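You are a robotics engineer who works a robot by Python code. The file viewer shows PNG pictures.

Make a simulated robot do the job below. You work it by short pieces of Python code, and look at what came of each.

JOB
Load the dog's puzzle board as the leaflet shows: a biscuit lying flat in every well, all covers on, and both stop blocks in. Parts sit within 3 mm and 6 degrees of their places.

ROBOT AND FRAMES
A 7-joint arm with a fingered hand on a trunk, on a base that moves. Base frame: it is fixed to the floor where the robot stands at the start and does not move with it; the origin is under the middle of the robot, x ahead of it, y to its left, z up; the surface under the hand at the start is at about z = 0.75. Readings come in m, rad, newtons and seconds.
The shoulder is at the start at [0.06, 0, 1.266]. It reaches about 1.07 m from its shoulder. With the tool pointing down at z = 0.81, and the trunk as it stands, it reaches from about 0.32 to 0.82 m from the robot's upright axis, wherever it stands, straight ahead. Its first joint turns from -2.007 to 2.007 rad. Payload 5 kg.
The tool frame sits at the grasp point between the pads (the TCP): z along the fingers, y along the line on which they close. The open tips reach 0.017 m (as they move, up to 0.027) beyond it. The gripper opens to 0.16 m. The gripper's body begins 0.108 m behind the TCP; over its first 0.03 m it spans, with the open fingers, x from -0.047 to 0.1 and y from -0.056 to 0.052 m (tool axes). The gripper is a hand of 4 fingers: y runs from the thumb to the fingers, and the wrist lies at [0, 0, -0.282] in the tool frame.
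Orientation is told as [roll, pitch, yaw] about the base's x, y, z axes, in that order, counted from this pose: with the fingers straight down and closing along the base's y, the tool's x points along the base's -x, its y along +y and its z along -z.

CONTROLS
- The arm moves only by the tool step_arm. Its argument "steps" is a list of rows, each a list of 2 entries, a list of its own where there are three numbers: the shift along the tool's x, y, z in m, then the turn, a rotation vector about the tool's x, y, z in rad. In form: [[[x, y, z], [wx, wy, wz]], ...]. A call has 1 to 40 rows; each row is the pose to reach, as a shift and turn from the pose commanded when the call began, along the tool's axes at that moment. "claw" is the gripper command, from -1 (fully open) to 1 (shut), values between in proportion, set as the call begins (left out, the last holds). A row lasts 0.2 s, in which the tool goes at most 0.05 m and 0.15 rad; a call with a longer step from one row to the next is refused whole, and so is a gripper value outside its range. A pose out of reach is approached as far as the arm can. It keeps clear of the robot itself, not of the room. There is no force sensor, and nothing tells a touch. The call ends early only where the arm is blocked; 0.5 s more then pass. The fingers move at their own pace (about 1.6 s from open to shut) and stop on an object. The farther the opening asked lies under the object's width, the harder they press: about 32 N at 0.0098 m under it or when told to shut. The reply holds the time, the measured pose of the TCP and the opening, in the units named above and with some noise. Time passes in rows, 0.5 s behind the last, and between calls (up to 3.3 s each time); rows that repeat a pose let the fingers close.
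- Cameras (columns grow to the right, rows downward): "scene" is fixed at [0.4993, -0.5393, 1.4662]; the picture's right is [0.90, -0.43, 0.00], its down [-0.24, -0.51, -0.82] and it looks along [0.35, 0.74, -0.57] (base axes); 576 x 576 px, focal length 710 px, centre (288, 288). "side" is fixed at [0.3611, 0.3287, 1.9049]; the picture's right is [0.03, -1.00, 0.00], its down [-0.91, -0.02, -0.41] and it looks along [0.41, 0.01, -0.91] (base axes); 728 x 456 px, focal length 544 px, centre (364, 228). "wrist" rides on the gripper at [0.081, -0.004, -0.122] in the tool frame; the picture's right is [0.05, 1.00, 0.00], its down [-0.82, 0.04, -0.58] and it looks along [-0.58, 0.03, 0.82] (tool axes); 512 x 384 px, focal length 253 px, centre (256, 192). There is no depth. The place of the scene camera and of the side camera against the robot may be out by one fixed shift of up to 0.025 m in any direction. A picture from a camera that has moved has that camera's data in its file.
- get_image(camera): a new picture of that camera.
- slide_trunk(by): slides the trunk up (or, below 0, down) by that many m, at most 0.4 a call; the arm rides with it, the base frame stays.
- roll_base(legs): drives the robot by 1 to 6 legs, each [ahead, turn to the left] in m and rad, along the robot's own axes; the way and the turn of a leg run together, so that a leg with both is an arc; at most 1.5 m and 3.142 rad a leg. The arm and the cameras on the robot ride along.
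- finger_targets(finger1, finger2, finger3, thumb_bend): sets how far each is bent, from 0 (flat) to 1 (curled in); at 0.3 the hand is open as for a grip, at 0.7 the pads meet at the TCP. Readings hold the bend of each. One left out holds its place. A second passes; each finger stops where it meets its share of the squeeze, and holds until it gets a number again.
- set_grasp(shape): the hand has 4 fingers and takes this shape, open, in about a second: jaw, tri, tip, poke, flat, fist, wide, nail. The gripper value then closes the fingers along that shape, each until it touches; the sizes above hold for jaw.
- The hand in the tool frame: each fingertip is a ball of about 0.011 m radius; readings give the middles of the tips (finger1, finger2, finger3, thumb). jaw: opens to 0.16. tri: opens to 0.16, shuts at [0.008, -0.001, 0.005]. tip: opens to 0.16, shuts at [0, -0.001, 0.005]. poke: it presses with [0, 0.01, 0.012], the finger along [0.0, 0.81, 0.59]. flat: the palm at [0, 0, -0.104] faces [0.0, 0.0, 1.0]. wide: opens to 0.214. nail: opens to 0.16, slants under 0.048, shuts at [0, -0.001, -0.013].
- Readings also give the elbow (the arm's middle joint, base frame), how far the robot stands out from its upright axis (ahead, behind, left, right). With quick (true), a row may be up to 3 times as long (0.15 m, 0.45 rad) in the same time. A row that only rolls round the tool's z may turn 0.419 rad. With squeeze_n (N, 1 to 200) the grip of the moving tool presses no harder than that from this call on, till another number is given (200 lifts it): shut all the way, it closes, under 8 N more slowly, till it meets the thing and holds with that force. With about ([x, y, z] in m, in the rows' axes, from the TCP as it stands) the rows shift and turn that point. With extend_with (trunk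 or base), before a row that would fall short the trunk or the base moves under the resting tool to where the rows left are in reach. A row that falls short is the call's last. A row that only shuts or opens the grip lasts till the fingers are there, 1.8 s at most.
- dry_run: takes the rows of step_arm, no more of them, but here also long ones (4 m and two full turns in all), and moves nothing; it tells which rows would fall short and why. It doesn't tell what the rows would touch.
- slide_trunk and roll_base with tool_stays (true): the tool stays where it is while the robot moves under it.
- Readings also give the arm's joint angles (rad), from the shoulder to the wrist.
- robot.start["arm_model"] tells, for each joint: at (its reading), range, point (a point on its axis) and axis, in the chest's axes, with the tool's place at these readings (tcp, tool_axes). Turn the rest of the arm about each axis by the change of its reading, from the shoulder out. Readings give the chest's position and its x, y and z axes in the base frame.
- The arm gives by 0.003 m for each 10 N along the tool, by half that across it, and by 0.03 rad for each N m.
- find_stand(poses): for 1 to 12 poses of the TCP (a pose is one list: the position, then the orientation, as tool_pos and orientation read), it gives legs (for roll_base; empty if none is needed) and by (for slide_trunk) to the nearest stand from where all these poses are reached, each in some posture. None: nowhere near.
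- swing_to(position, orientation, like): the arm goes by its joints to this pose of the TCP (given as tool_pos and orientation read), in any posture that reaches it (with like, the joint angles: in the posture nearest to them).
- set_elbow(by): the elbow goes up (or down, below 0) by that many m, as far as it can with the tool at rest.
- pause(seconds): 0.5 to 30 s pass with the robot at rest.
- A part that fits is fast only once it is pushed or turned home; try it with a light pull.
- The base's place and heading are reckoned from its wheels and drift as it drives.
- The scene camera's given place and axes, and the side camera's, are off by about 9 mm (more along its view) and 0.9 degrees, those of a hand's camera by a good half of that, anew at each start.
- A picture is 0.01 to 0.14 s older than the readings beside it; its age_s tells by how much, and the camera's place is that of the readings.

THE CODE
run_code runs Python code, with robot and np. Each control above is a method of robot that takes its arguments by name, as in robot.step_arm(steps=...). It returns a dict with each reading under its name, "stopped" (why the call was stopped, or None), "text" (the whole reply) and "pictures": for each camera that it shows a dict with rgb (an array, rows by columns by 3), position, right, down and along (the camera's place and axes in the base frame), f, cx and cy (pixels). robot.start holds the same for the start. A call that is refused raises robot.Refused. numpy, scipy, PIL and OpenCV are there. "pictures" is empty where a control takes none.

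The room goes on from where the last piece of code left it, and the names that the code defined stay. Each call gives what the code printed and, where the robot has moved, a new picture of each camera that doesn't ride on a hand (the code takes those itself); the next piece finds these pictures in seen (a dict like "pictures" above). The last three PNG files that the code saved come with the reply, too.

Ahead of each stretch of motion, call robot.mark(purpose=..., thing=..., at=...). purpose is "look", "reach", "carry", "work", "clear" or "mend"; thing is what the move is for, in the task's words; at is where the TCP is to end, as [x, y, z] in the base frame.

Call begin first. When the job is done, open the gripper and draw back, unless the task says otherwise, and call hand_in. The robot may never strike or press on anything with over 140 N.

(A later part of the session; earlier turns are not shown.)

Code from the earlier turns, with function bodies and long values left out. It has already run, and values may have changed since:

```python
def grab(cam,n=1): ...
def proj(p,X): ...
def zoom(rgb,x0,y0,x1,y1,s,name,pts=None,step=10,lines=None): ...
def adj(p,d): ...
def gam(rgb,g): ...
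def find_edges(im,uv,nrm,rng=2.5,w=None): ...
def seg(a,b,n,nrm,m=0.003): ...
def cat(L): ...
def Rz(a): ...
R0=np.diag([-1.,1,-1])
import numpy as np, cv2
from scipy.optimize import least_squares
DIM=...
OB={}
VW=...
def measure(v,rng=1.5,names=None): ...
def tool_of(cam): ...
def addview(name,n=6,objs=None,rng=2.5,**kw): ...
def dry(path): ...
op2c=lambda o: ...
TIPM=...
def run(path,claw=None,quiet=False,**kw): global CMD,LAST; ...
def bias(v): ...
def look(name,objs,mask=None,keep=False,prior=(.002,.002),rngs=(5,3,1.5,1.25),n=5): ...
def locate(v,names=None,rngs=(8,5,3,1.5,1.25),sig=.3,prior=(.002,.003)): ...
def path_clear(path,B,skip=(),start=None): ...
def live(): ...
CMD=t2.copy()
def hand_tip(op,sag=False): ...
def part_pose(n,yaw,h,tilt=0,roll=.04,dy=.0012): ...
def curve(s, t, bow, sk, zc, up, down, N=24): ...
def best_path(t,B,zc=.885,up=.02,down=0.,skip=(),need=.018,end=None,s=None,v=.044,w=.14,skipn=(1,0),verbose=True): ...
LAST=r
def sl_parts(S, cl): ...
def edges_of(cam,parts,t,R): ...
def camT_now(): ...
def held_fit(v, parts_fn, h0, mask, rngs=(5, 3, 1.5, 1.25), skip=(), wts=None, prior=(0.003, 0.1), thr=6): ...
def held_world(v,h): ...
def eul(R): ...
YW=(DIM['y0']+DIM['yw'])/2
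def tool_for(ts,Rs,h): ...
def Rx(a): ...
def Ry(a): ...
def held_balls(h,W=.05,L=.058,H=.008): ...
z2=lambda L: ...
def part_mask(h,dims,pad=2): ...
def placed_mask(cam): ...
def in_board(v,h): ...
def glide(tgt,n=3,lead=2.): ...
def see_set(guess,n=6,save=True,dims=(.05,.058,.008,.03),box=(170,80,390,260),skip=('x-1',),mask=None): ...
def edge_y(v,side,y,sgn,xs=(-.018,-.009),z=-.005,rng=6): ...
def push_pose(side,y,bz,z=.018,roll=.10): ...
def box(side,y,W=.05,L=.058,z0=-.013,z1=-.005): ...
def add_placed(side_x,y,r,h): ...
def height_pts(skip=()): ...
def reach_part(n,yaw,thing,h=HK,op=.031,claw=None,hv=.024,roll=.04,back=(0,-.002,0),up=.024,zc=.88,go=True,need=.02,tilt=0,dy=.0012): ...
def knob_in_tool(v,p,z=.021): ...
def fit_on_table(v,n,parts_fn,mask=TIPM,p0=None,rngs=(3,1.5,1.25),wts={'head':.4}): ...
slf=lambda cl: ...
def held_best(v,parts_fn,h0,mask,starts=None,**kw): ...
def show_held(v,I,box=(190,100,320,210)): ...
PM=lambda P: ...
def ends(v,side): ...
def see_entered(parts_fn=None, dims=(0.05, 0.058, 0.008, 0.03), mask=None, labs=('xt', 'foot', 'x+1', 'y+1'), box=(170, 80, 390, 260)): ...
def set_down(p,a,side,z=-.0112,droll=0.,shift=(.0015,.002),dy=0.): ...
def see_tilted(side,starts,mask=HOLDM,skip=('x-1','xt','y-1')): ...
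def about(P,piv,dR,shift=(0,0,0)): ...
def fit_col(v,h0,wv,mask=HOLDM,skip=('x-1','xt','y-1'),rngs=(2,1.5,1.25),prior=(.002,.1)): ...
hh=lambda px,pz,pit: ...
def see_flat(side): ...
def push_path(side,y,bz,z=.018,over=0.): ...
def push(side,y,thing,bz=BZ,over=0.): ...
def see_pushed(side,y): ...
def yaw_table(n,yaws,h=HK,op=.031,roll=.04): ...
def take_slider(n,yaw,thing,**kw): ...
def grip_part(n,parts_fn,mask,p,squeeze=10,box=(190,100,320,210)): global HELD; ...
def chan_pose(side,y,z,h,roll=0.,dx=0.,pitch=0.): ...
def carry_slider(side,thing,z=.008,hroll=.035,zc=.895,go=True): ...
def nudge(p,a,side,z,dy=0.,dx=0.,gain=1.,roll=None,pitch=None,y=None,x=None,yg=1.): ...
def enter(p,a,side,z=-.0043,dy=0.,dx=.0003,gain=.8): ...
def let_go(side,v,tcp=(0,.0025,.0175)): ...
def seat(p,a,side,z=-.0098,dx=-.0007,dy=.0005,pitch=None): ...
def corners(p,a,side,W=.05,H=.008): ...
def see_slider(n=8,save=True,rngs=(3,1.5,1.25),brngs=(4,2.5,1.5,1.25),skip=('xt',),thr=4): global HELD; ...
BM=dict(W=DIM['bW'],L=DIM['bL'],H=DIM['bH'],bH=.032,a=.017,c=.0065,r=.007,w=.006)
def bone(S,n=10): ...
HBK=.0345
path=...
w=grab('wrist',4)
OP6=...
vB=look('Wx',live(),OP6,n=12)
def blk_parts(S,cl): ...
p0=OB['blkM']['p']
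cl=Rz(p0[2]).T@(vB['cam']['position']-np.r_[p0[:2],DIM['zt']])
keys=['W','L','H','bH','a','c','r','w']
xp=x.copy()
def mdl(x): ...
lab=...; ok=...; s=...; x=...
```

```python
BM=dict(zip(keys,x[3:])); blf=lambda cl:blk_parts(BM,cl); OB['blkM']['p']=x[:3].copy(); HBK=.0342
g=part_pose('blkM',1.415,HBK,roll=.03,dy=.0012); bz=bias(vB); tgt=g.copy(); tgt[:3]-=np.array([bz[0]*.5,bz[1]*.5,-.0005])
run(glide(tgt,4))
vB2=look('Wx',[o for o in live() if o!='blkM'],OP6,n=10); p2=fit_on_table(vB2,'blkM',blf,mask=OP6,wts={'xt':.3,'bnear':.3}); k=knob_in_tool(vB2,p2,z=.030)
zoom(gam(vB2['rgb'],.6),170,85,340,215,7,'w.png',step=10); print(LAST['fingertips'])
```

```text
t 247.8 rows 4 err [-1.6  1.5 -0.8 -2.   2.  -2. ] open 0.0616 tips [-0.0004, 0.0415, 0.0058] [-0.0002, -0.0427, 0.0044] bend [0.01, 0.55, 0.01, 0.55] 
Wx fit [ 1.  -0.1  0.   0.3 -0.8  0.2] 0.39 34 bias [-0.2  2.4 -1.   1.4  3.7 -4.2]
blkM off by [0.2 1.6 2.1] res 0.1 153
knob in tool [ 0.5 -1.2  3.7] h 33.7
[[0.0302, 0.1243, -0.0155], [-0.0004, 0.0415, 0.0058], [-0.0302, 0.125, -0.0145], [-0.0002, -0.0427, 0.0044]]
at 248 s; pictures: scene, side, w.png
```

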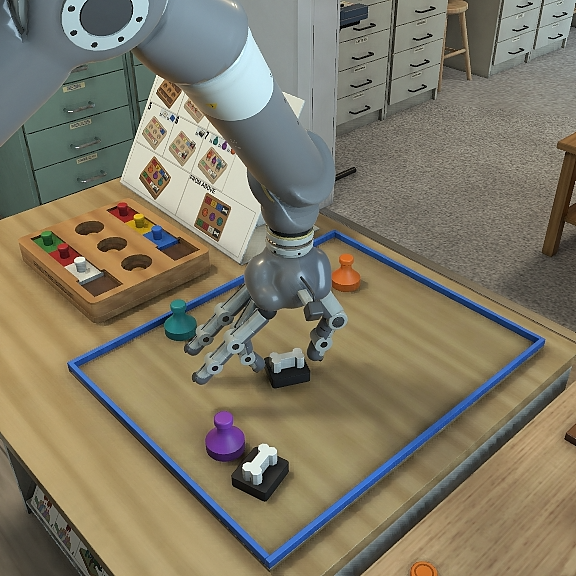

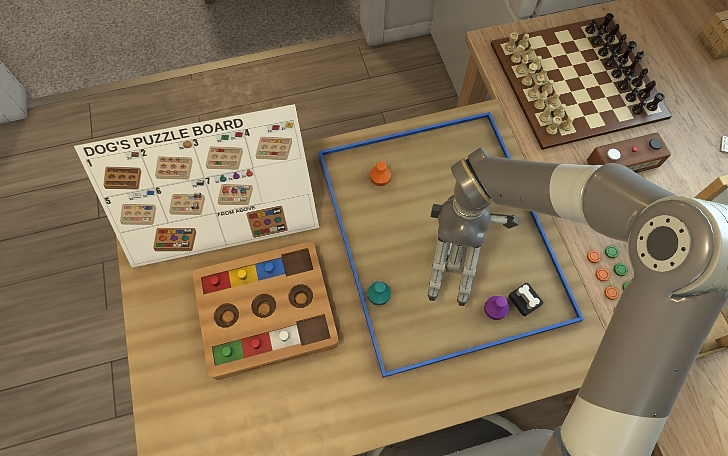

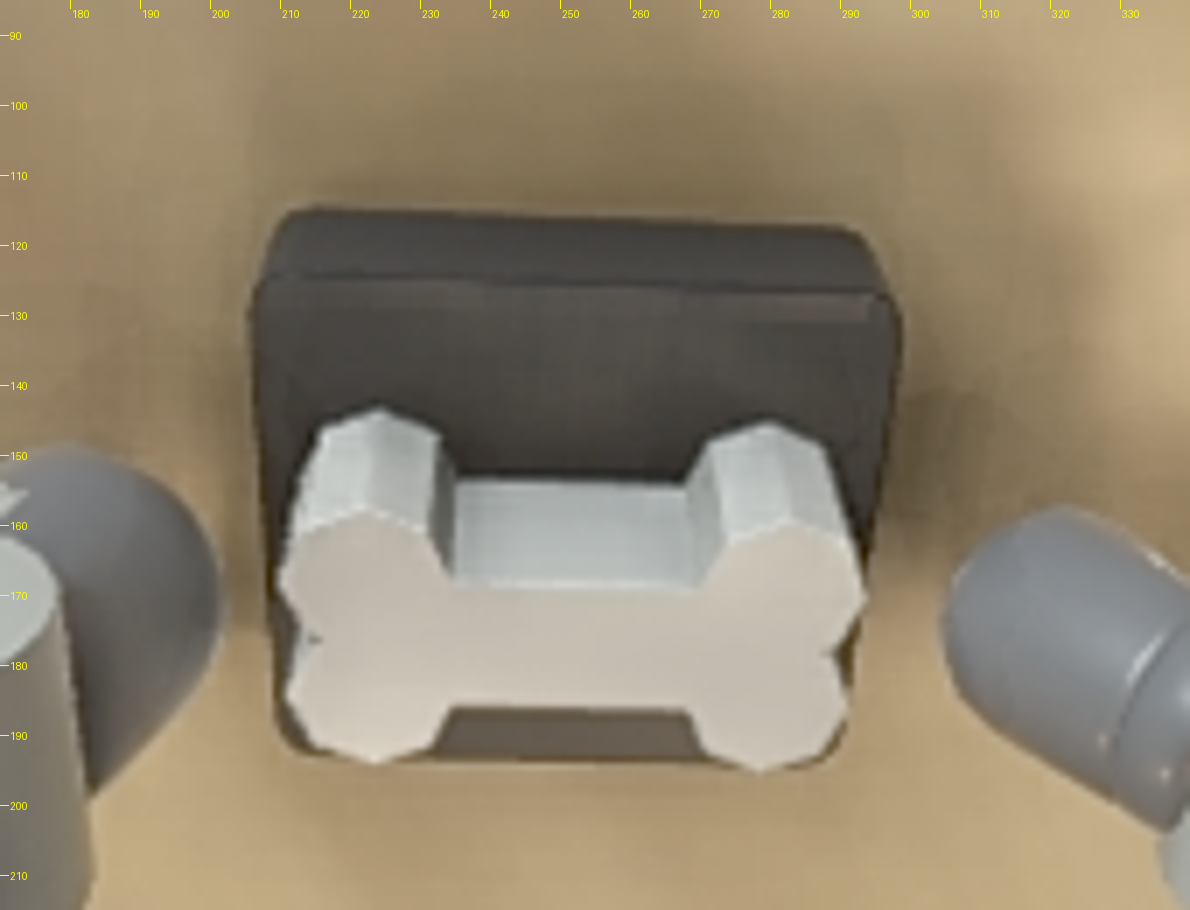

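```python
def calib(v,p0,S,keys,fn,mask,dz=0):
    c=adj(v['cam'],np.array([0,0,dz,0,0,0])); cl=Rz(p0[2]).T@(c['position']-np.r_[p0[:2],DIM['zt']]); x=np.r_[p0,[S[k] for k in keys]]; xp=x.copy()
    mdl=lambda x:edges_of(c,fn({**S,**dict(zip(keys,x[3:]))},cl),np.r_[x[:2],DIM['zt']],Rz(x[2]))
    for rng in(2,1.5,1.25,1.25):
        uv,n,lab=mdl(x); e,m=find_edges(v['im'],uv,n,rng); ok=(m>3)&~mask[e[:,1].astype(int),e[:,0].astype(int)]
        s=least_squares(lambda y:np.r_[((mdl(y)[0]-e)*n).sum(1)[ok],(y-xp)[3:]/.002*.2],x,loss='cauchy',f_scale=.25,x_scale=1e-3); x=s.x
    print({k:float(q) for k,q in zip(keys,(x[3:]*1000).round(2))},((x[:3]-p0)*1000).round(2),np.median(np.abs(s.fun)).round(2)); return {**S,**dict(zip(keys,x[3:]))},x[:3]
BM2,p2=calib(vB2,p2,BM,keys,blk_parts,OP6,dz=.0003); BM=BM2
r=run([CMD,CMD],claw=1,squeeze_n=15); print(r['fingertips'])
v=look('Wx',[o for o in live() if o!='blkM'],OP6|TIPM,n=8)
zoom(gam(v['rgb'],.6),170,85,340,215,7,'w.png',step=10); zoom(v['rgb'],0,0,512,384,2.5,'f.png',step=20)
```

```text
{'W': 48.64, 'L': 55.41, 'H': 17.4, 'bH': 34.01, 'a': 16.82, 'c': 5.42, 'r': 7.29, 'w': 6.35} [0.01 0.26 1.51] 0.09
t 249.7 rows 2 err [-1.6  1.5 -1.1 -2.   2.  -2. ] open 0.0415 tips [-0.0006, 0.0298, 0.0058] [0.0005, -0.0339, 0.0042] bend [0.19, 0.61, 0.19, 0.6] 
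[[0.0299, 0.1035, 0.0004], [-0.0006, 0.0298, 0.0058], [-0.0304, 0.1038, 0.0001], [0.0005, -0.0339, 0.0042]]
Wx fit [ 0.8  0.  -0.   0.2 -0.7  0.2] 0.27 29 bias [-0.3  2.5 -1.3  1.3  3.6 -4.1]
at 250 s; pictures: scene, side, w.png, f.png
```

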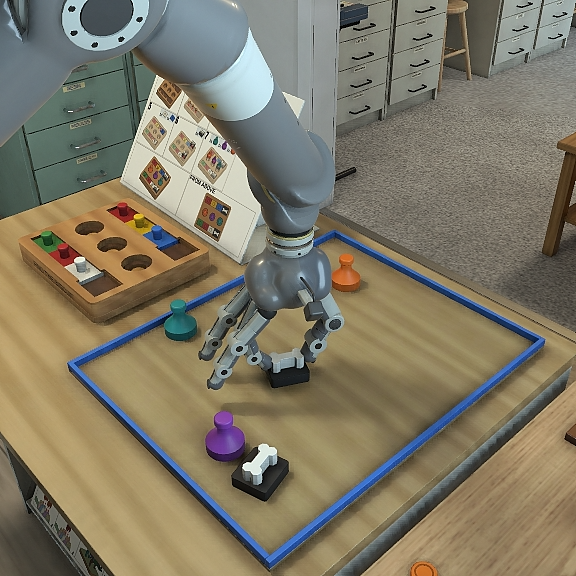

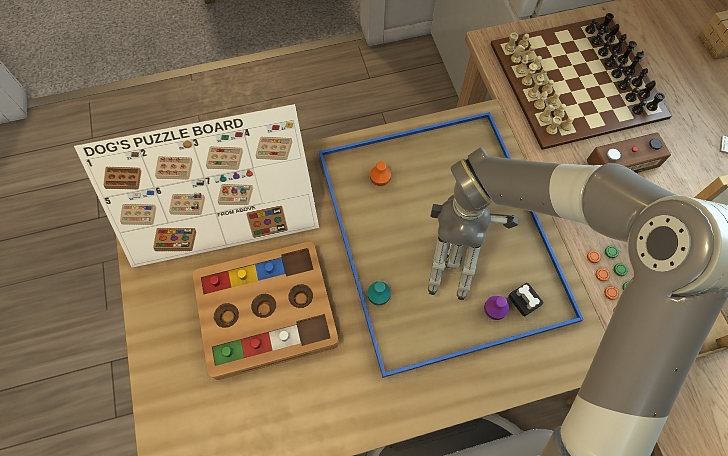

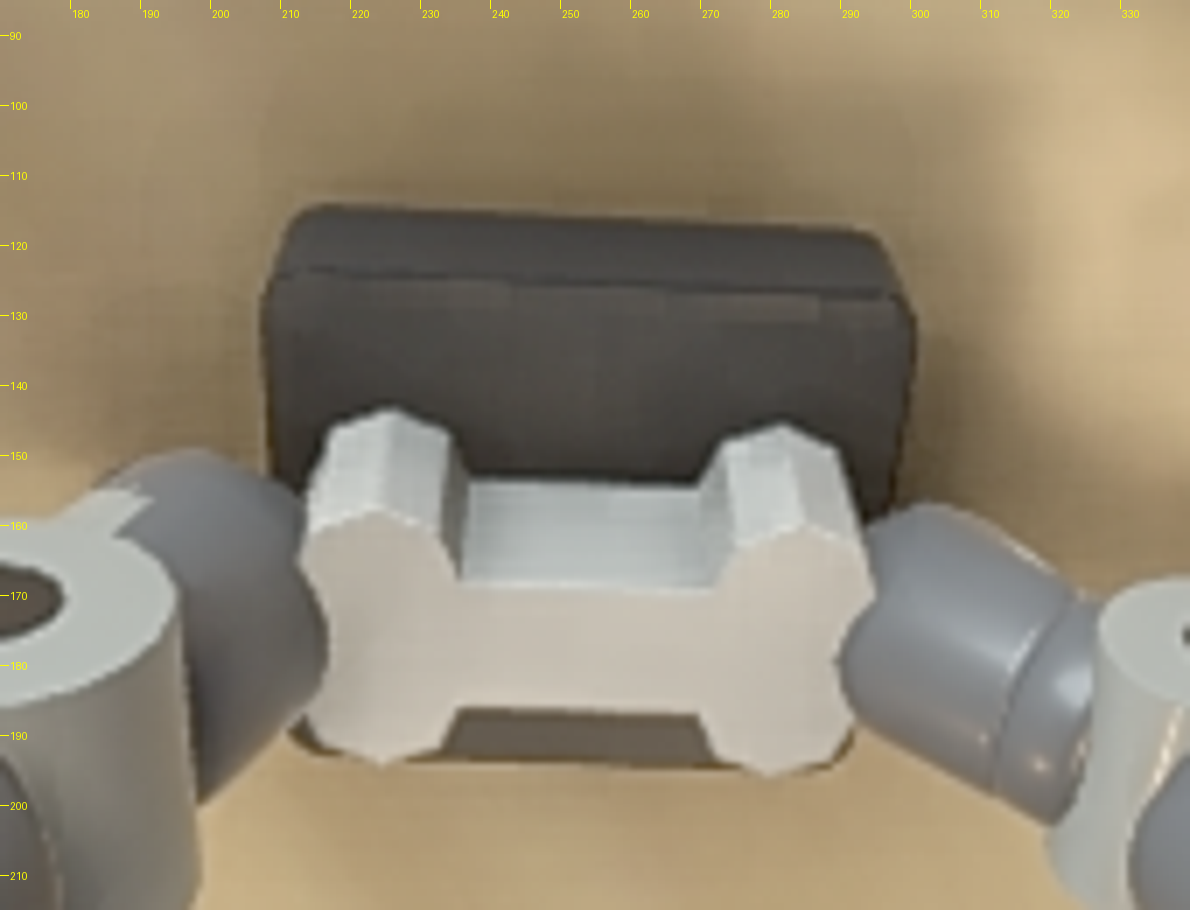

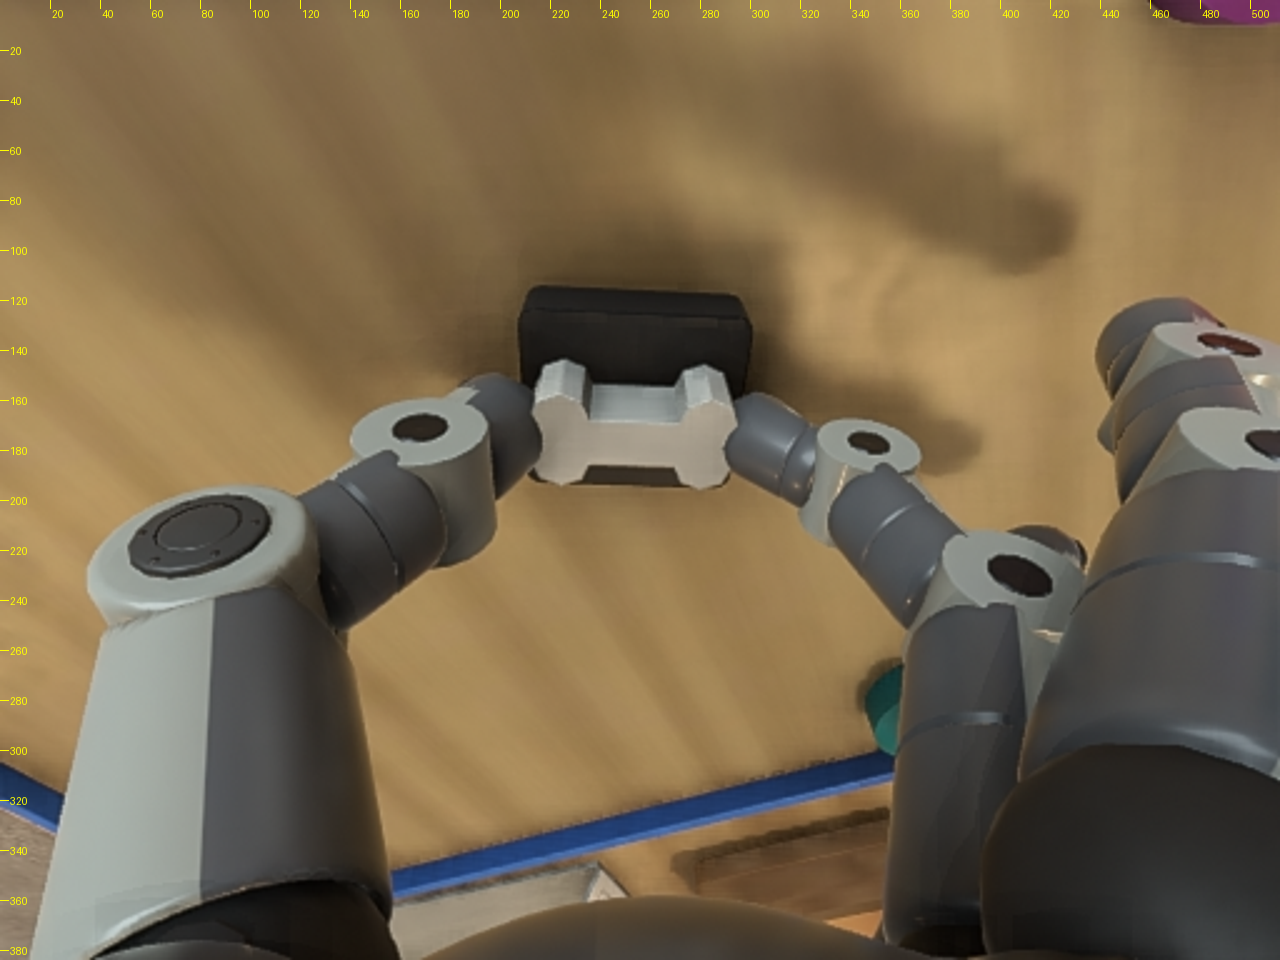

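```python
BKM=PM([[(216,156),(208,149),(196,146),(180,151),(160,156),(137,168),(135,185),(112,194),(60,193),(32,220),(30,260),(0,384),(165,384),(142,255),(180,230),(202,220),(202,200),(217,186),(219,175),(215,165)],
 [(291,160),(302,154),(316,158),(328,165),(360,165),(372,180),(368,195),(390,210),(420,207),(425,160),(410,135),(420,112),(512,108),(512,384),(350,384),(358,255),(322,222),(316,204),(290,191),(287,178),(293,168)],[(150,384),(200,362),(300,355),(380,365),(380,384)]])
BW={'xt':.4,'bnear':.4,'bend':.3}
t,R=tool_of(v['cam']); h0=(R.T@(np.r_[p2[:2],DIM['zt']]-t)+[0,.001,0],R.T@Rz(p2[2]))
h,I=held_fit(v,blf,h0,BKM,wts=BW,rngs=(3,2,1.5,1.25),thr=3.5); tw,Rw=held_world(v,h); HELD=h
print('held',(h[0]*1000).round(2),eul(R0@h[1]).round(3),'moved',((tw-np.r_[p2[:2],DIM['zt']])*1000).round(1),eul(Rw).round(3),'res',round(I['res'],2),(I['sd']*1000).round(2),{str(k):x for k,x in I['by'].items()})
show_held(v,I); OB['blkM']['gone']=True
YB=(DIM['y0']+.0006-.0575)/2; print(YB,YW)
def carry_block(side,z=.008,pit=-.04,zc=.905,go=True):
    hov=chan_pose(side,YB,z,HELD,roll=0.,pitch=pit,dx=.0002); hov[:3]-=[.0005,.0005,0]
    B=hand_tip(.042,True)+held_balls(HELD,.049,.056,.0175)
    path=best_path(hov,B,zc=zc,up=.035,down=.014,need=.02,end=.005,skipn=(1,1)); path=np.vstack([path[:-1],path[-1]+[0,0,.0025,0,0,0],path[-1]])
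    c=path_clear(path[1:-3],B,start=path[0]); d=dry(path).split('\n')[0]; print('hover',hov.round(4),'whole way',c,d)
    if go:
        assert c[0]>.006 and d.startswith('every')
        robot.mark(purpose='carry',thing='stop block',at=(hov[:3]-[0,0,z+.013]).round(4).tolist()); run(path)
    return path
print(carry_block(1,go=False).round(3))
```

```text
held [ 0.72 -0.65 33.31] [ 0.001  0.006 -0.008] moved [-1.5 -0.   0. ] [1.417 0.002 0.018] res 0.08 [0.07 0.19 0.14 9.74 2.64 4.83] {'bfar': (23, 0.03), 'bfoot': (22, 0.01), 'bnear': (10, -0.0), 'x+1': (12, -0.05), 'x-1': (24, -0.05), 'xt': (22, 0.01), 'y+1': (12, 0.01), 'y-1': (10, 0.02)}
-0.08704708536492704 -0.08734645812704311
bow 0 skew 0 clear 0.0399 board rows 12
hover [0.7718 0.4673 0.8639 0.2947 0.0456 0.008 ] whole way (0.0362, 'board', 8) every row is in reach
[[0.822 0.132 0.839 1.415 0.    0.03 ]
 [0.821 0.144 0.872 1.373 0.002 0.029]
 [0.816 0.175 0.898 1.27  0.006 0.027]
 [0.81  0.213 0.905 1.144 0.011 0.025]
 [0.804 0.251 0.905 1.015 0.016 0.022]
 [0.799 0.29  0.905 0.887 0.021 0.02 ]
 [0.793 0.328 0.905 0.759 0.027 0.017]
 [0.787 0.367 0.905 0.631 0.032 0.015]
 [0.781 0.405 0.904 0.503 0.037 0.012]
 [0.776 0.443 0.893 0.377 0.042 0.01 ]
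 [0.772 0.467 0.874 0.297 0.045 0.008]
 [0.772 0.467 0.866 0.295 0.046 0.008]
 [0.772 0.467 0.864 0.295 0.046 0.008]]
at 250 s; pictures: scene, side, w.png
```

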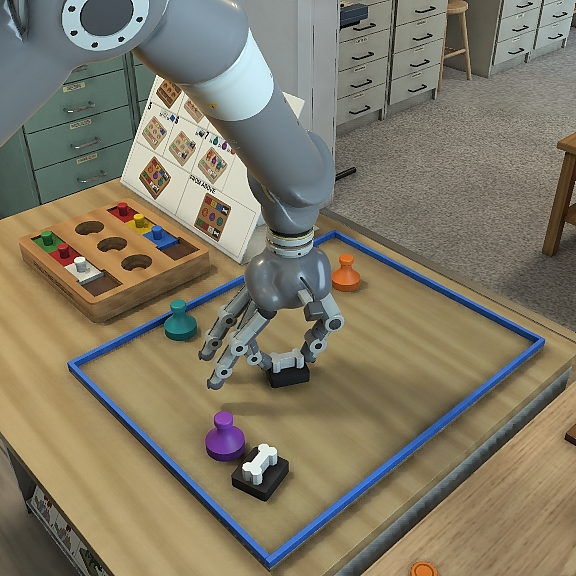

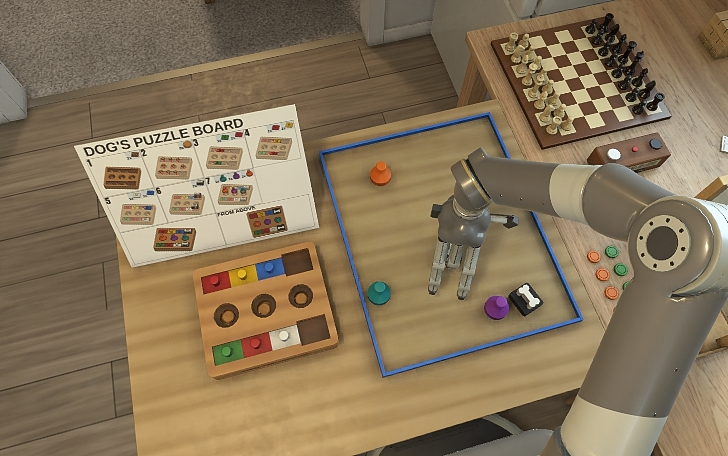

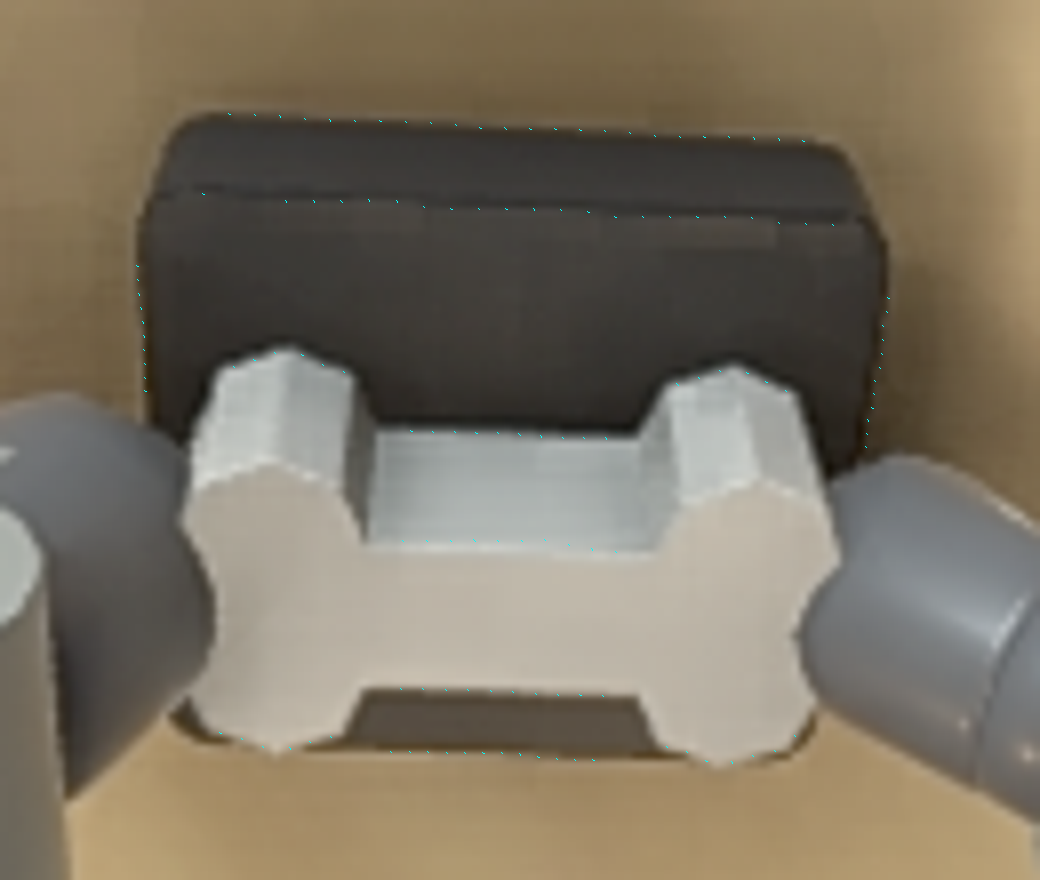

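```python
def carry_block(side,z=.008,pit=-.04,zc=.905,go=True,hroll=.024):
    hov=chan_pose(side,YB,z,HELD,roll=eul(R0@HELD[1])[2]+hroll,pitch=pit,dx=.0002); hov[:3]-=[.0005,.0005,0]
    B=hand_tip(.042,True)+held_balls(HELD,.049,.056,.0175)
    path=best_path(hov,B,zc=zc,up=.035,down=.014,need=.02,end=.005,skipn=(1,1)); path=np.vstack([path[:-1],path[-1]+[0,0,.0025,0,0,0],path[-1]])
    c=path_clear(path[1:-3],B,start=path[0]); d=dry(path).split('\n')[0]; print('hover',hov.round(4),'whole way',c,d)
    if go:
        assert c[0]>.006 and d.startswith('every')
        robot.mark(purpose='carry',thing='stop block',at=(hov[:3]-[0,0,z+.013]).round(4).tolist()); run(path)
    return path
BD=(.05,.056,.0175,.034)
def blk_mask(h,pad=2):
    c=camT_now(); m=part_mask(h,BD,pad).astype(np.uint8)
    X=np.array([[i*.013,j*.024,z] for i in(-1,1) for j in(-1,1) for z in(.017,.034)]); cv2.fillConvexPoly(m,cv2.convexHull(proj(c,X@h[1].T+h[0]).round().astype(np.int32)),1); return m>0
def see_block(n=8,skip=(),rngs=(2,1.5,1.25),prior=(.002,.03),box=(170,80,390,260)):
    global HELD
    v=addview('H',n=n,objs=['board'],sr=.004,sp=.001); VW.pop('H')
    h,I=held_fit(v,blf,HELD,BKM,wts=BW,rngs=rngs,skip=skip,thr=3.5,prior=prior); HELD=h
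    v['mask']=BKM|blk_mask(h)|placed_mask(v['cam']); d,e,k=locate(v,rngs=(4,2.5,1.5,1.25),prior=(.003,.004))
    p,a=in_board(v,h); side=np.sign(p[0])
    print('held',(h[0]*1000).round(2),eul(R0@h[1]).round(3),'res',round(I['res'],2),{str(k):x for k,x in I['by'].items()},'| board fit',(d*1000).round(1),round(e,2),k,'bias',(bias(v)*1000).round(1))
    print('block from its place',((p-[side*DIM['co'],YB,0])*1000).round(2),'yaw,pitch,roll',a.round(4))
    M=measure(v,1.25); zoom(gam(v['rgb'],.6),*box,5,'w.png',step=0,lines=[[q,q+.25] for q in np.vstack([I['e'],M['board'][1]])])
    return v,p,a
carry_block(1); v,p,a=see_block(); d=ends(v,1)
```

```text
bow 0 skew 0 clear 0.0392 board rows 11
hover [0.772  0.4668 0.8639 0.2946 0.0456 0.0241] whole way (0.0392, 'board', 7) every row is in reach
t 252.4 rows 12 err [ 0.1  2.  -1.2 -3.6 -0.6  2.9] open 0.0412 tips [-0.0006, 0.0298, 0.0058] [0.0005, -0.0339, 0.0042] bend [0.28, 0.61, 0.27, 0.6] 
held [ 0.98 -1.17 33.02] [-0.014  0.013 -0.029] res 0.18 {'bfar': (23, 0.06), 'bfoot': (22, 0.23), 'bnear': (4, 0.06), 'x+1': (12, -0.04), 'x-1': (19, -0.16), 'xt': (24, -0.18), 'y+1': (9, 0.11), 'y-1': (10, 0.14)} | board fit [ 0.1 -0.7  0.9 -0.8 -0.8  1.4] 0.16 73 bias [-0.   0.9 -1.3 -0.2  2.2 -0.3]
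block from its place [-0.38  0.04  6.96] yaw,pitch,roll [-0.0153 -0.0345 -0.0048]
ends seen off by [ 0.06 -0.1 ] 57.0 50.0
at 252 s; pictures: scene, side, w.png
```

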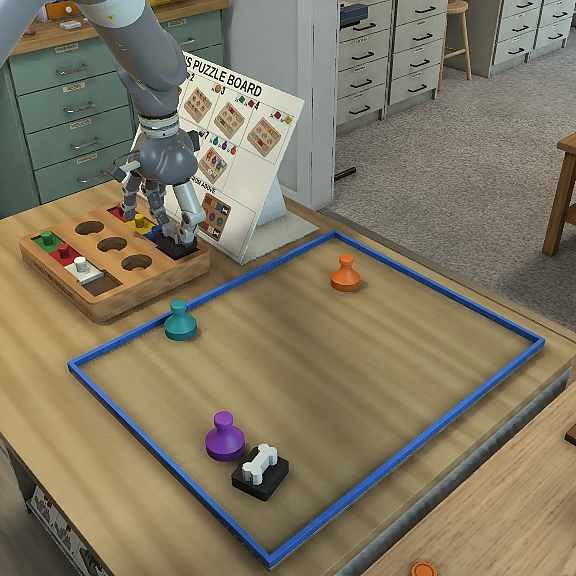

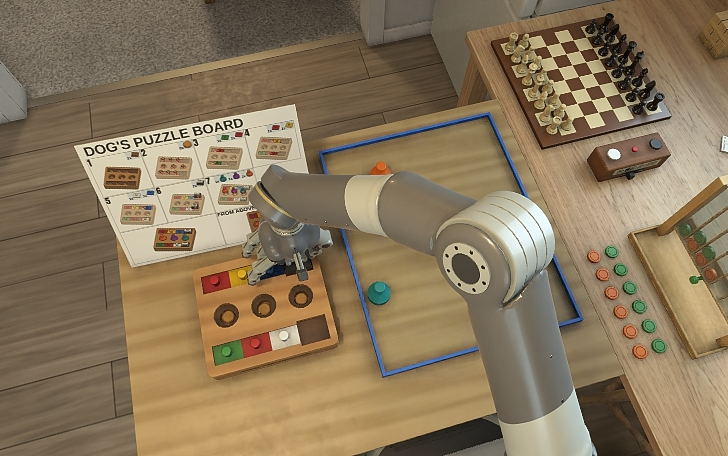

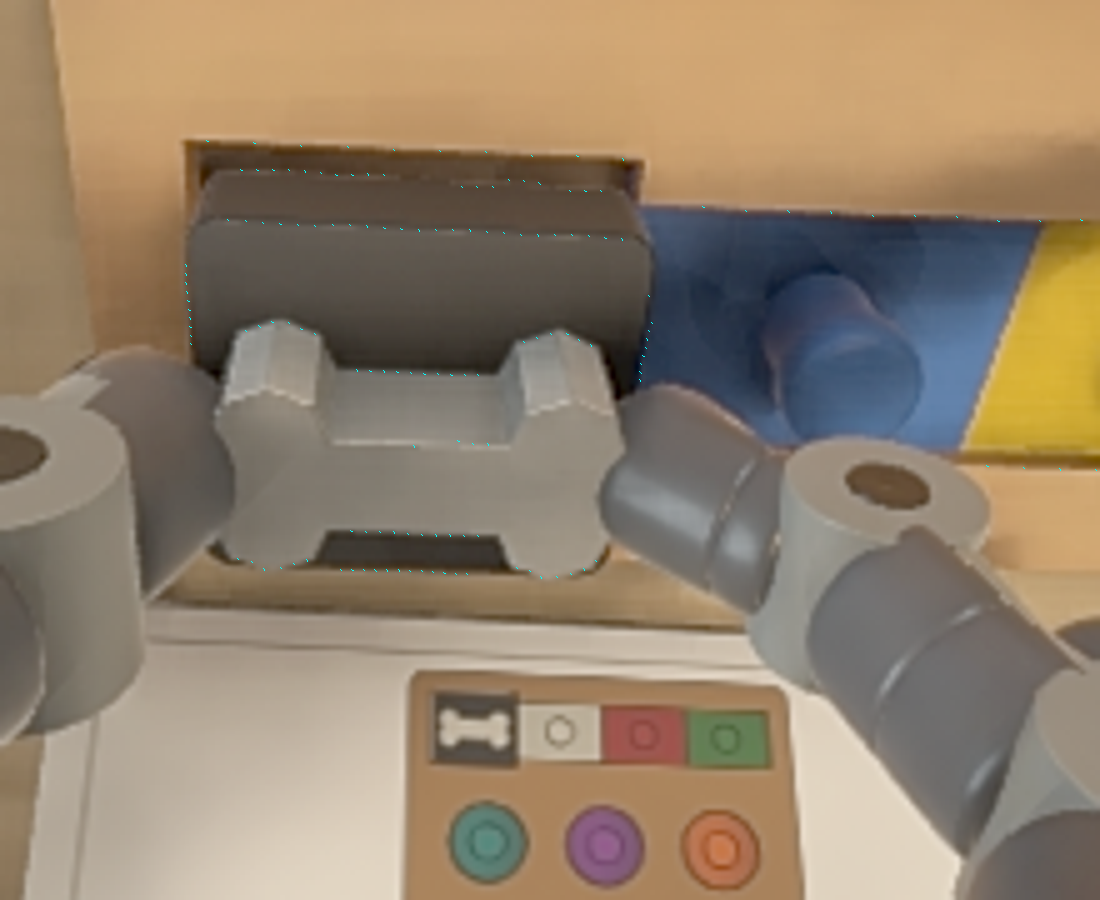

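```python
p0_,a0_=p,a; v,p,a=see_block(skip=('x-1','xt')); p=(p+p0_)/2; a=(a+a0_)/2
tgt=nudge(p,a,1,.003,gain=.6,dx=.0002,y=YB,yg=.8); print(((tgt-CMD)*1000).round(1))
r=run(glide(tgt,2)); v,p,a=see_block(skip=('x-1','xt')); corners(p,a,1,.049,.0175)
```

```text
held [ 0.53 -0.69 33.63] [ 0.002  0.012 -0.006] res 0.1 {'bfar': (23, 0.07), 'bfoot': (22, 0.03), 'bnear': (4, 0.03), 'x+1': (12, -0.03), 'y+1': (11, 0.01), 'y-1': (9, 0.01)} | board fit [ 0.1 -0.7  1.  -0.8 -0.8  1.3] 0.16 74 bias [-0.   0.9 -1.3 -0.2  2.1 -0.4]
block from its place [0.08 0.52 6.4 ] yaw,pitch,roll [ 0.001  -0.0359  0.0176]
[ 0.3 -0.1 -3.7  5.7  0.   0. ]
t 253.0 rows 2 err [ 0.3 -0.2 -0.8  3.7  1.4  2.9] open 0.0412 tips [-0.0006, 0.0298, 0.0058] [0.0005, -0.0339, 0.0042] bend [0.28, 0.61, 0.27, 0.6] 
held [ 0.57 -0.58 33.55] [0.005 0.012 0.   ] res 0.1 {'bfar': (23, 0.07), 'bfoot': (22, 0.02), 'bnear': (4, 0.06), 'x+1': (12, -0.04), 'y+1': (11, -0.03), 'y-1': (9, 0.01)} | board fit [ 0.7 -0.2 -0.5  0.2 -1.5 -1.8] 0.17 66 bias [0.3 0.6 0.3 2.  2.4 1.2]
block from its place [0.5  0.07 4.39] yaw,pitch,roll [ 0.0122 -0.0365  0.0252]
[0.0245, 0, 0] [array([ 25.3 , -23.32,   4.68]), array([24.67, 24.66,  5.89])]
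[-0.0245, 0, 0] [array([-23.67, -23.92,   2.89]), array([-24.29,  24.07,   4.1 ])]
[-0.0245, 0, 0.0175] [array([-24.3 , -24.36,  20.38]), array([-24.93,  23.62,  21.58])]
at 253 s; pictures: scene, side, w.png
```

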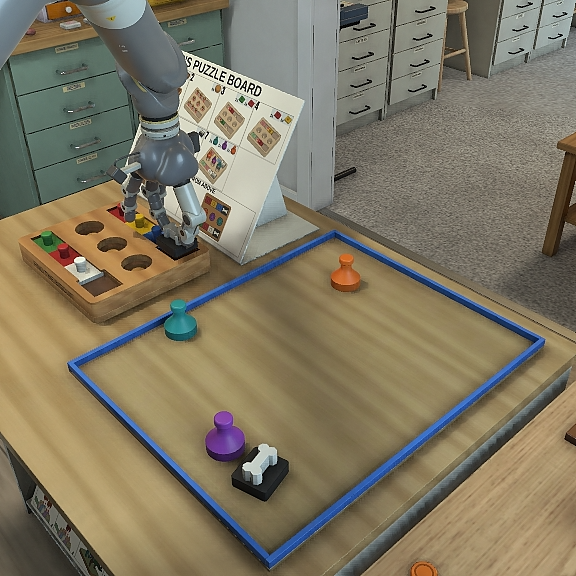

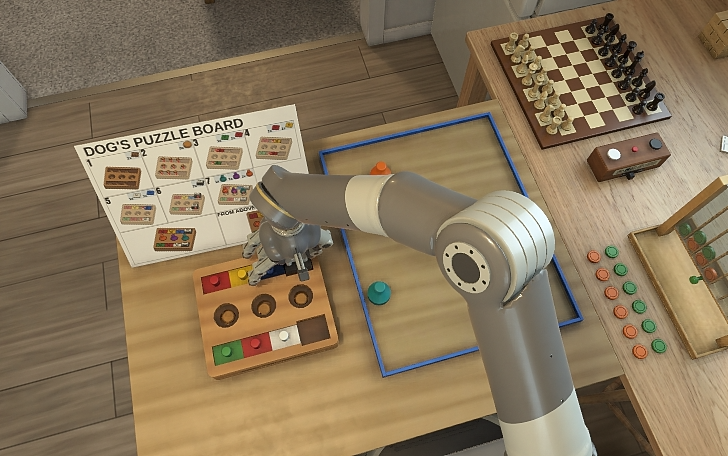

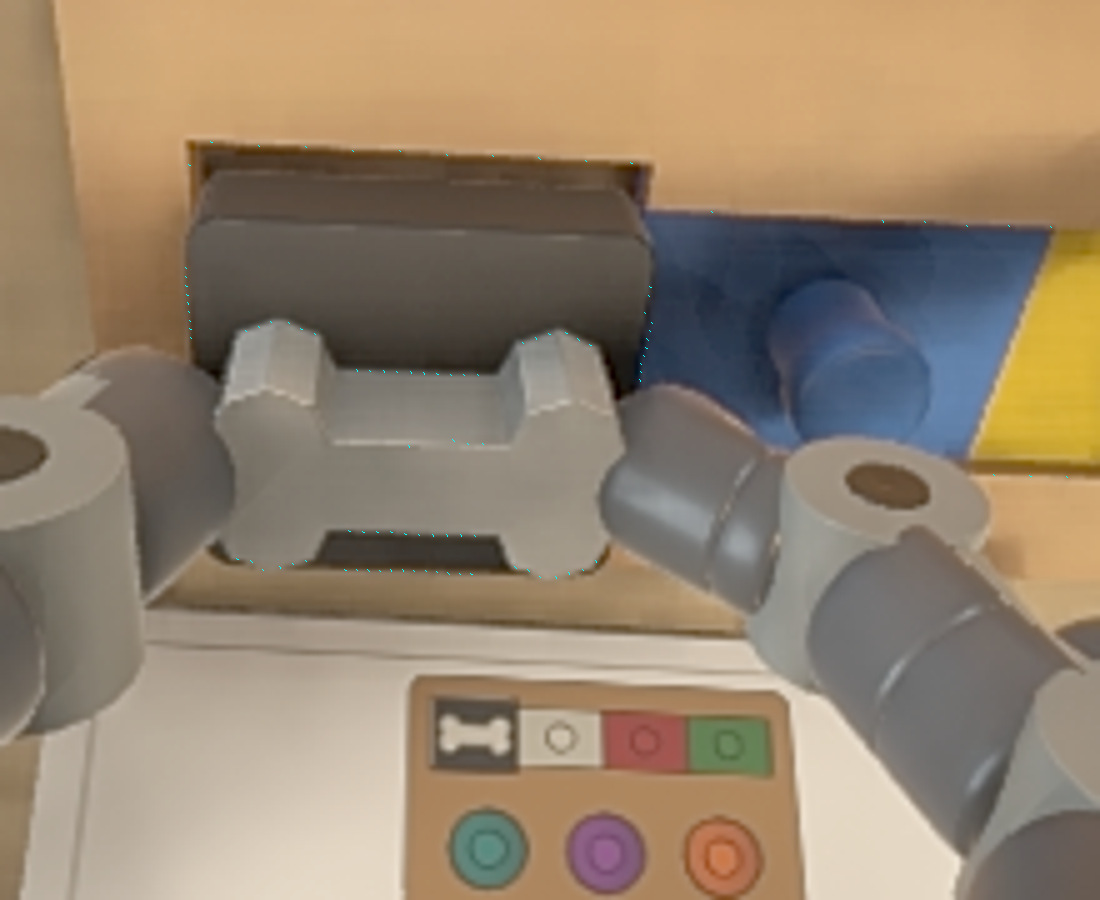

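```python
def enter_b(p,a,side,z,dx=0.,dy=0.,gain=.9,yg=.4,**kw):
    tgt=nudge(p,a,side,z,gain=gain,dy=dy,dx=dx,yg=yg,y=YB,**kw); print(((tgt-CMD)*1000).round(1))
    path=CMD+(tgt-CMD)*np.array([.18,.45,.75,1])[:,None]; path[:,:2]=tgt[:2]; path[:,3]=tgt[3]
    return run(path)
enter_b(p,a,1,-.002,dx=0.0001,dy=.0003); v,p,a=see_block(skip=('x-1','xt')); corners(p,a,1,.049,.0175)
```

```text
[-0.4  0.1 -6.4 -4.9  0.   0. ]
t 254.1 rows 4 err [-1.3  0.2 -1.8 -2.5 -1.6  1.9] open 0.0412 tips [-0.0006, 0.0298, 0.0058] [0.0005, -0.0339, 0.0042] bend [0.28, 0.61, 0.27, 0.6] 
held [ 0.4  -0.61 33.84] [ 0.005  0.011 -0.001] res 0.11 {'bfar': (23, 0.01), 'bfoot': (22, -0.01), 'bnear': (4, 0.06), 'x+1': (12, -0.03), 'y+1': (12, 0.69), 'y-1': (9, 0.04)} | board fit [-0.3 -0.4  0.1  0.6 -1.2 -1.2] 0.16 54 bias [ 0.7  0.1 -0.4 -1.8  0.7 -1.2]
block from its place [ 0.47 -0.42 -2.99] yaw,pitch,roll [ 0.0037 -0.0354  0.0216]
[0.0245, 0, 0] [array([ 25.06, -24.02,  -2.64]), array([24.85, 23.97, -1.61])]
[-0.0245, 0, 0] [array([-23.91, -24.2 ,  -4.38]), array([-24.12,  23.79,  -3.34])]
[-0.0245, 0, 0.0175] [array([-24.52, -24.58,  13.11]), array([-24.74,  23.41,  14.14])]
at 254 s; pictures: scene, side, w.png
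```

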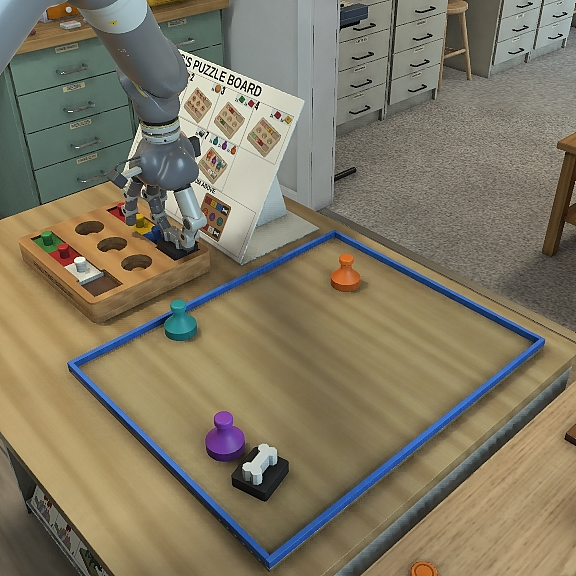

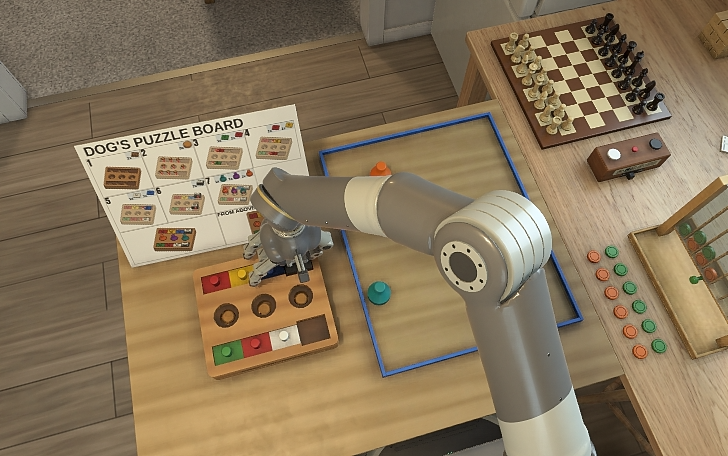

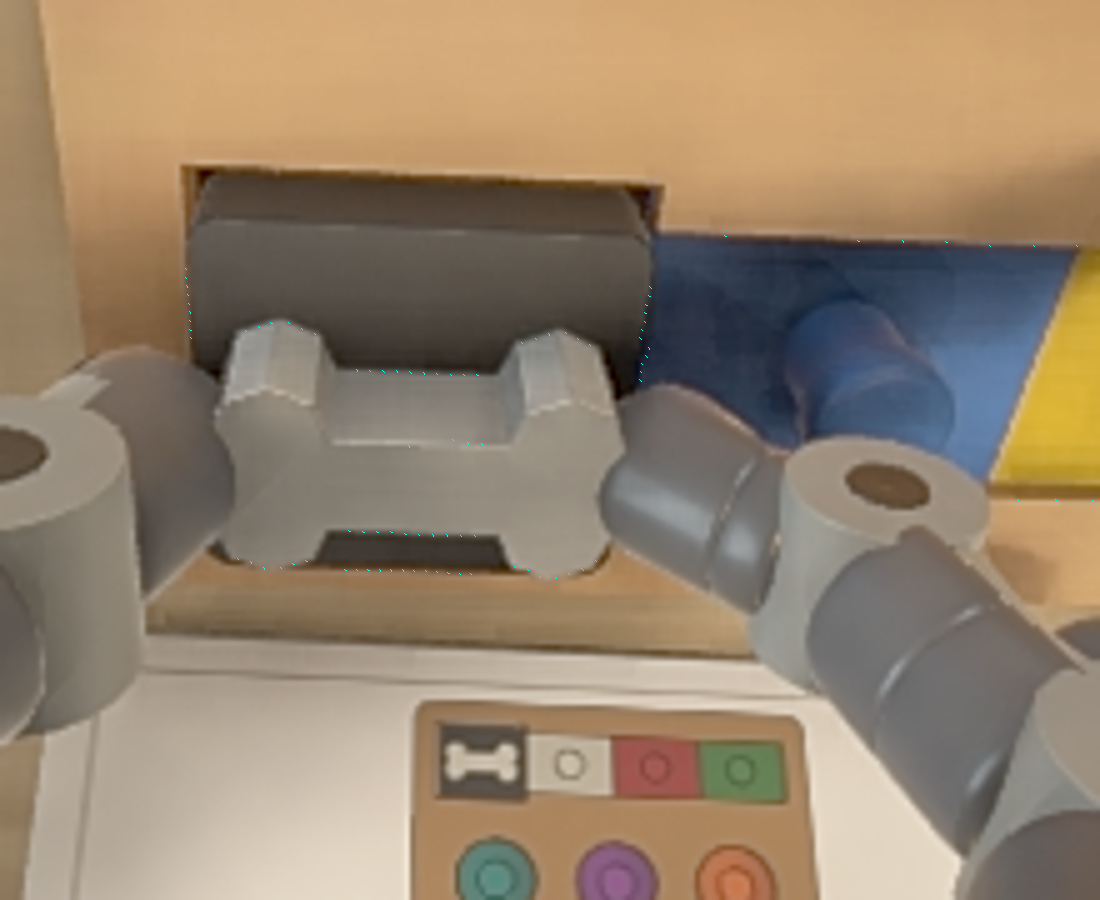

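```python
path=[nudge(p,a,1,z,dx=dx,dy=.0002,yg=0,y=YB) for z,dx in((-.003,-.0002),(-.0036,-.0002),(-.0048,-.0002),(-.0062,-.0002),(-.0075,-.0002))]
run(path); v,p,a=see_block(skip=('x-1','xt')); corners(p,a,1,.049,.0175)
```

```text
t 255.5 rows 5 err [-0.1  1.1 -0.3 -2.5 -1.6  1.9] open 0.0412 tips [-0.0006, 0.0298, 0.0058] [0.0005, -0.0339, 0.0042] bend [0.28, 0.61, 0.27, 0.6] 
held [ 0.56 -0.63 33.84] [ 0.005  0.017 -0.002] res 0.12 {'bfar': (23, -0.01), 'bfoot': (22, -0.01), 'bnear': (6, 0.07), 'x+1': (12, 0.0), 'y+1': (12, 0.63), 'y-1': (4, 0.1)} | board fit [ 0.2 -1.   0.9  0.6 -1.4 -1.7] 0.13 55 bias [ 1.   0.7  0.6 -1.   0.8 -0.6]
block from its place [ 0.12  0.66 -6.54] yaw,pitch,roll [ 0.0044 -0.0297  0.021 ]
[0.0245, 0, 0] [array([ 24.73, -22.93,  -6.32]), array([24.49, 25.06, -5.31])]
[-0.0245, 0, 0] [array([-24.25, -23.14,  -7.77]), array([-24.49,  24.85,  -6.77])]
[-0.0245, 0, 0.0175] [array([-24.77, -23.51,   9.71]), array([-25.01,  24.48,  10.72])]
at 256 s; pictures: scene, side, w.png
```

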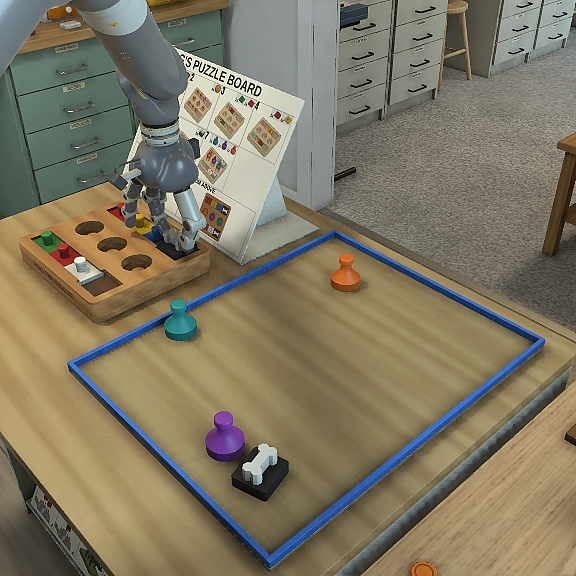

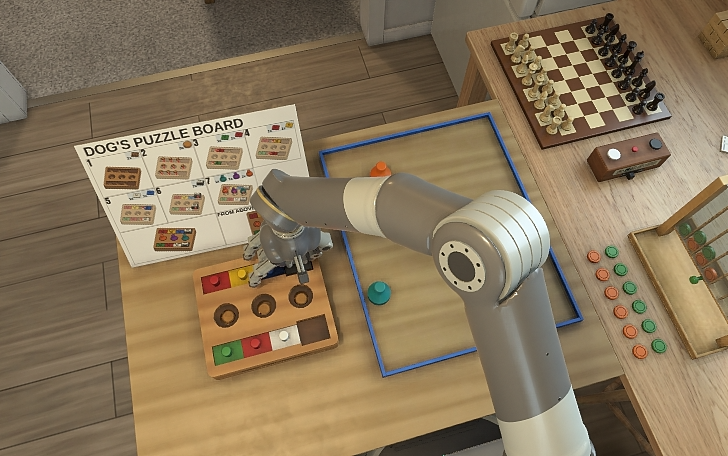

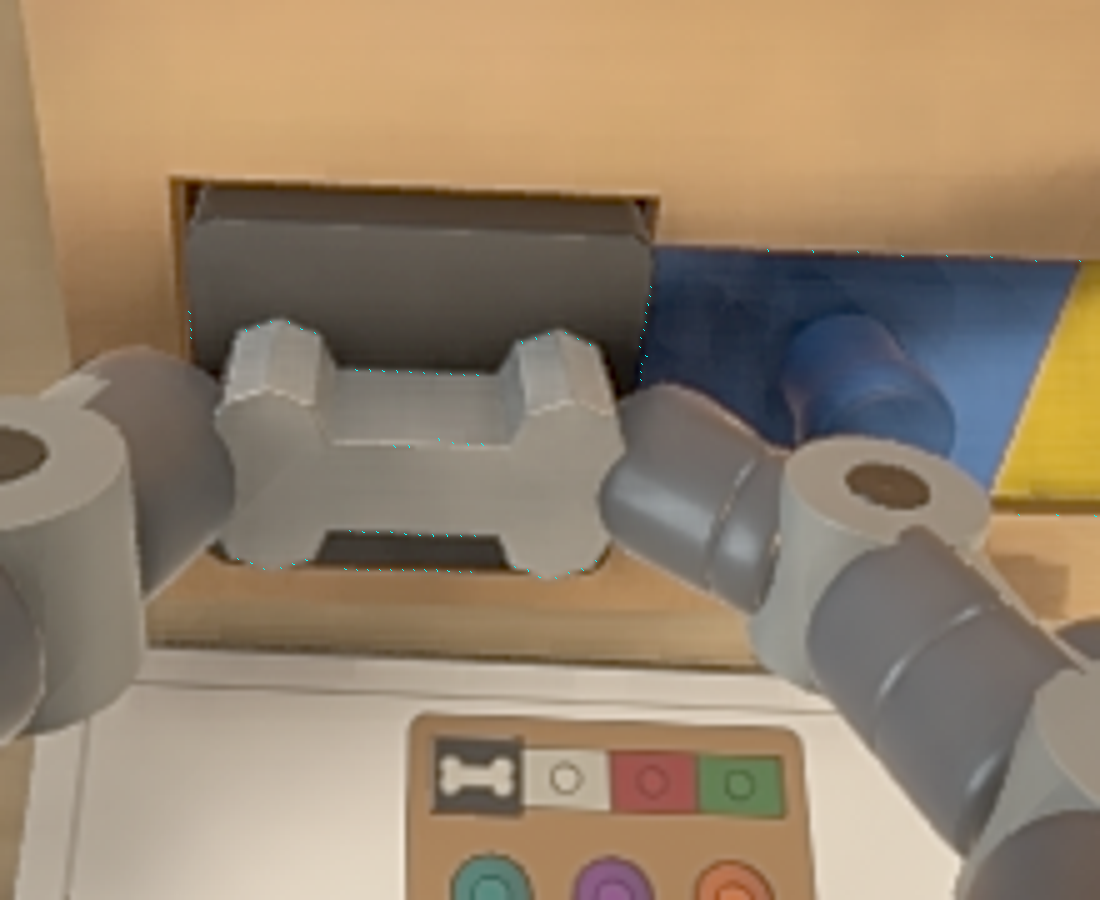

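```python
robot.mark(purpose='work',thing='stop block',at=nudge(p,a,1,-.013,y=YB)[:3].round(4).tolist())
path=[nudge(p,a,1,z,dx=0.0001,dy=.0001,yg=0,y=YB,pitch=pi_,roll=a[2]-.008) for z,pi_ in((-.0085,-.018),(-.0108,-.005),(-.013,0),(-.0148,0))]
run(path); v,p,a=see_block(skip=('x-1','xt')); corners(p,a,1,.049,.0175)
```

```text
t 256.5 rows 4 err [ 1.2  1.4  2.3 -0.6  4.1 -2.9] open 0.0413 tips [-0.0006, 0.0298, 0.0058] [0.0005, -0.0339, 0.0042] bend [0.28, 0.61, 0.27, 0.6] 
held [ 0.95 -0.72 33.4 ] [ 0.001  0.027 -0.006] res 0.15 {'bfar': (23, -0.07), 'bfoot': (22, -0.01), 'bnear': (7, 0.01), 'x+1': (12, -0.02), 'y+1': (12, 0.61), 'y-1': (9, 0.19)} | board fit [ 1.7  0.2  1.1  0.6 -1.3 -0.4] 0.19 58 bias [ 0.9  0.9  1.8  0.9  7.1 -4.6]
block from its place [ -0.1    0.12 -13.16] yaw,pitch,roll [0.0021 0.0035 0.0056]
[0.0245, 0, 0] [array([ 24.45, -23.53, -13.38]), array([ 24.35,  24.47, -13.11])]
[-0.0245, 0, 0] [array([-24.55, -23.63, -13.21]), array([-24.65,  24.37, -12.94])]
[-0.0245, 0, 0.0175] [array([-24.49, -23.73,   4.29]), array([-24.59,  24.27,   4.56])]
at 257 s; pictures: scene, side, w.png
```

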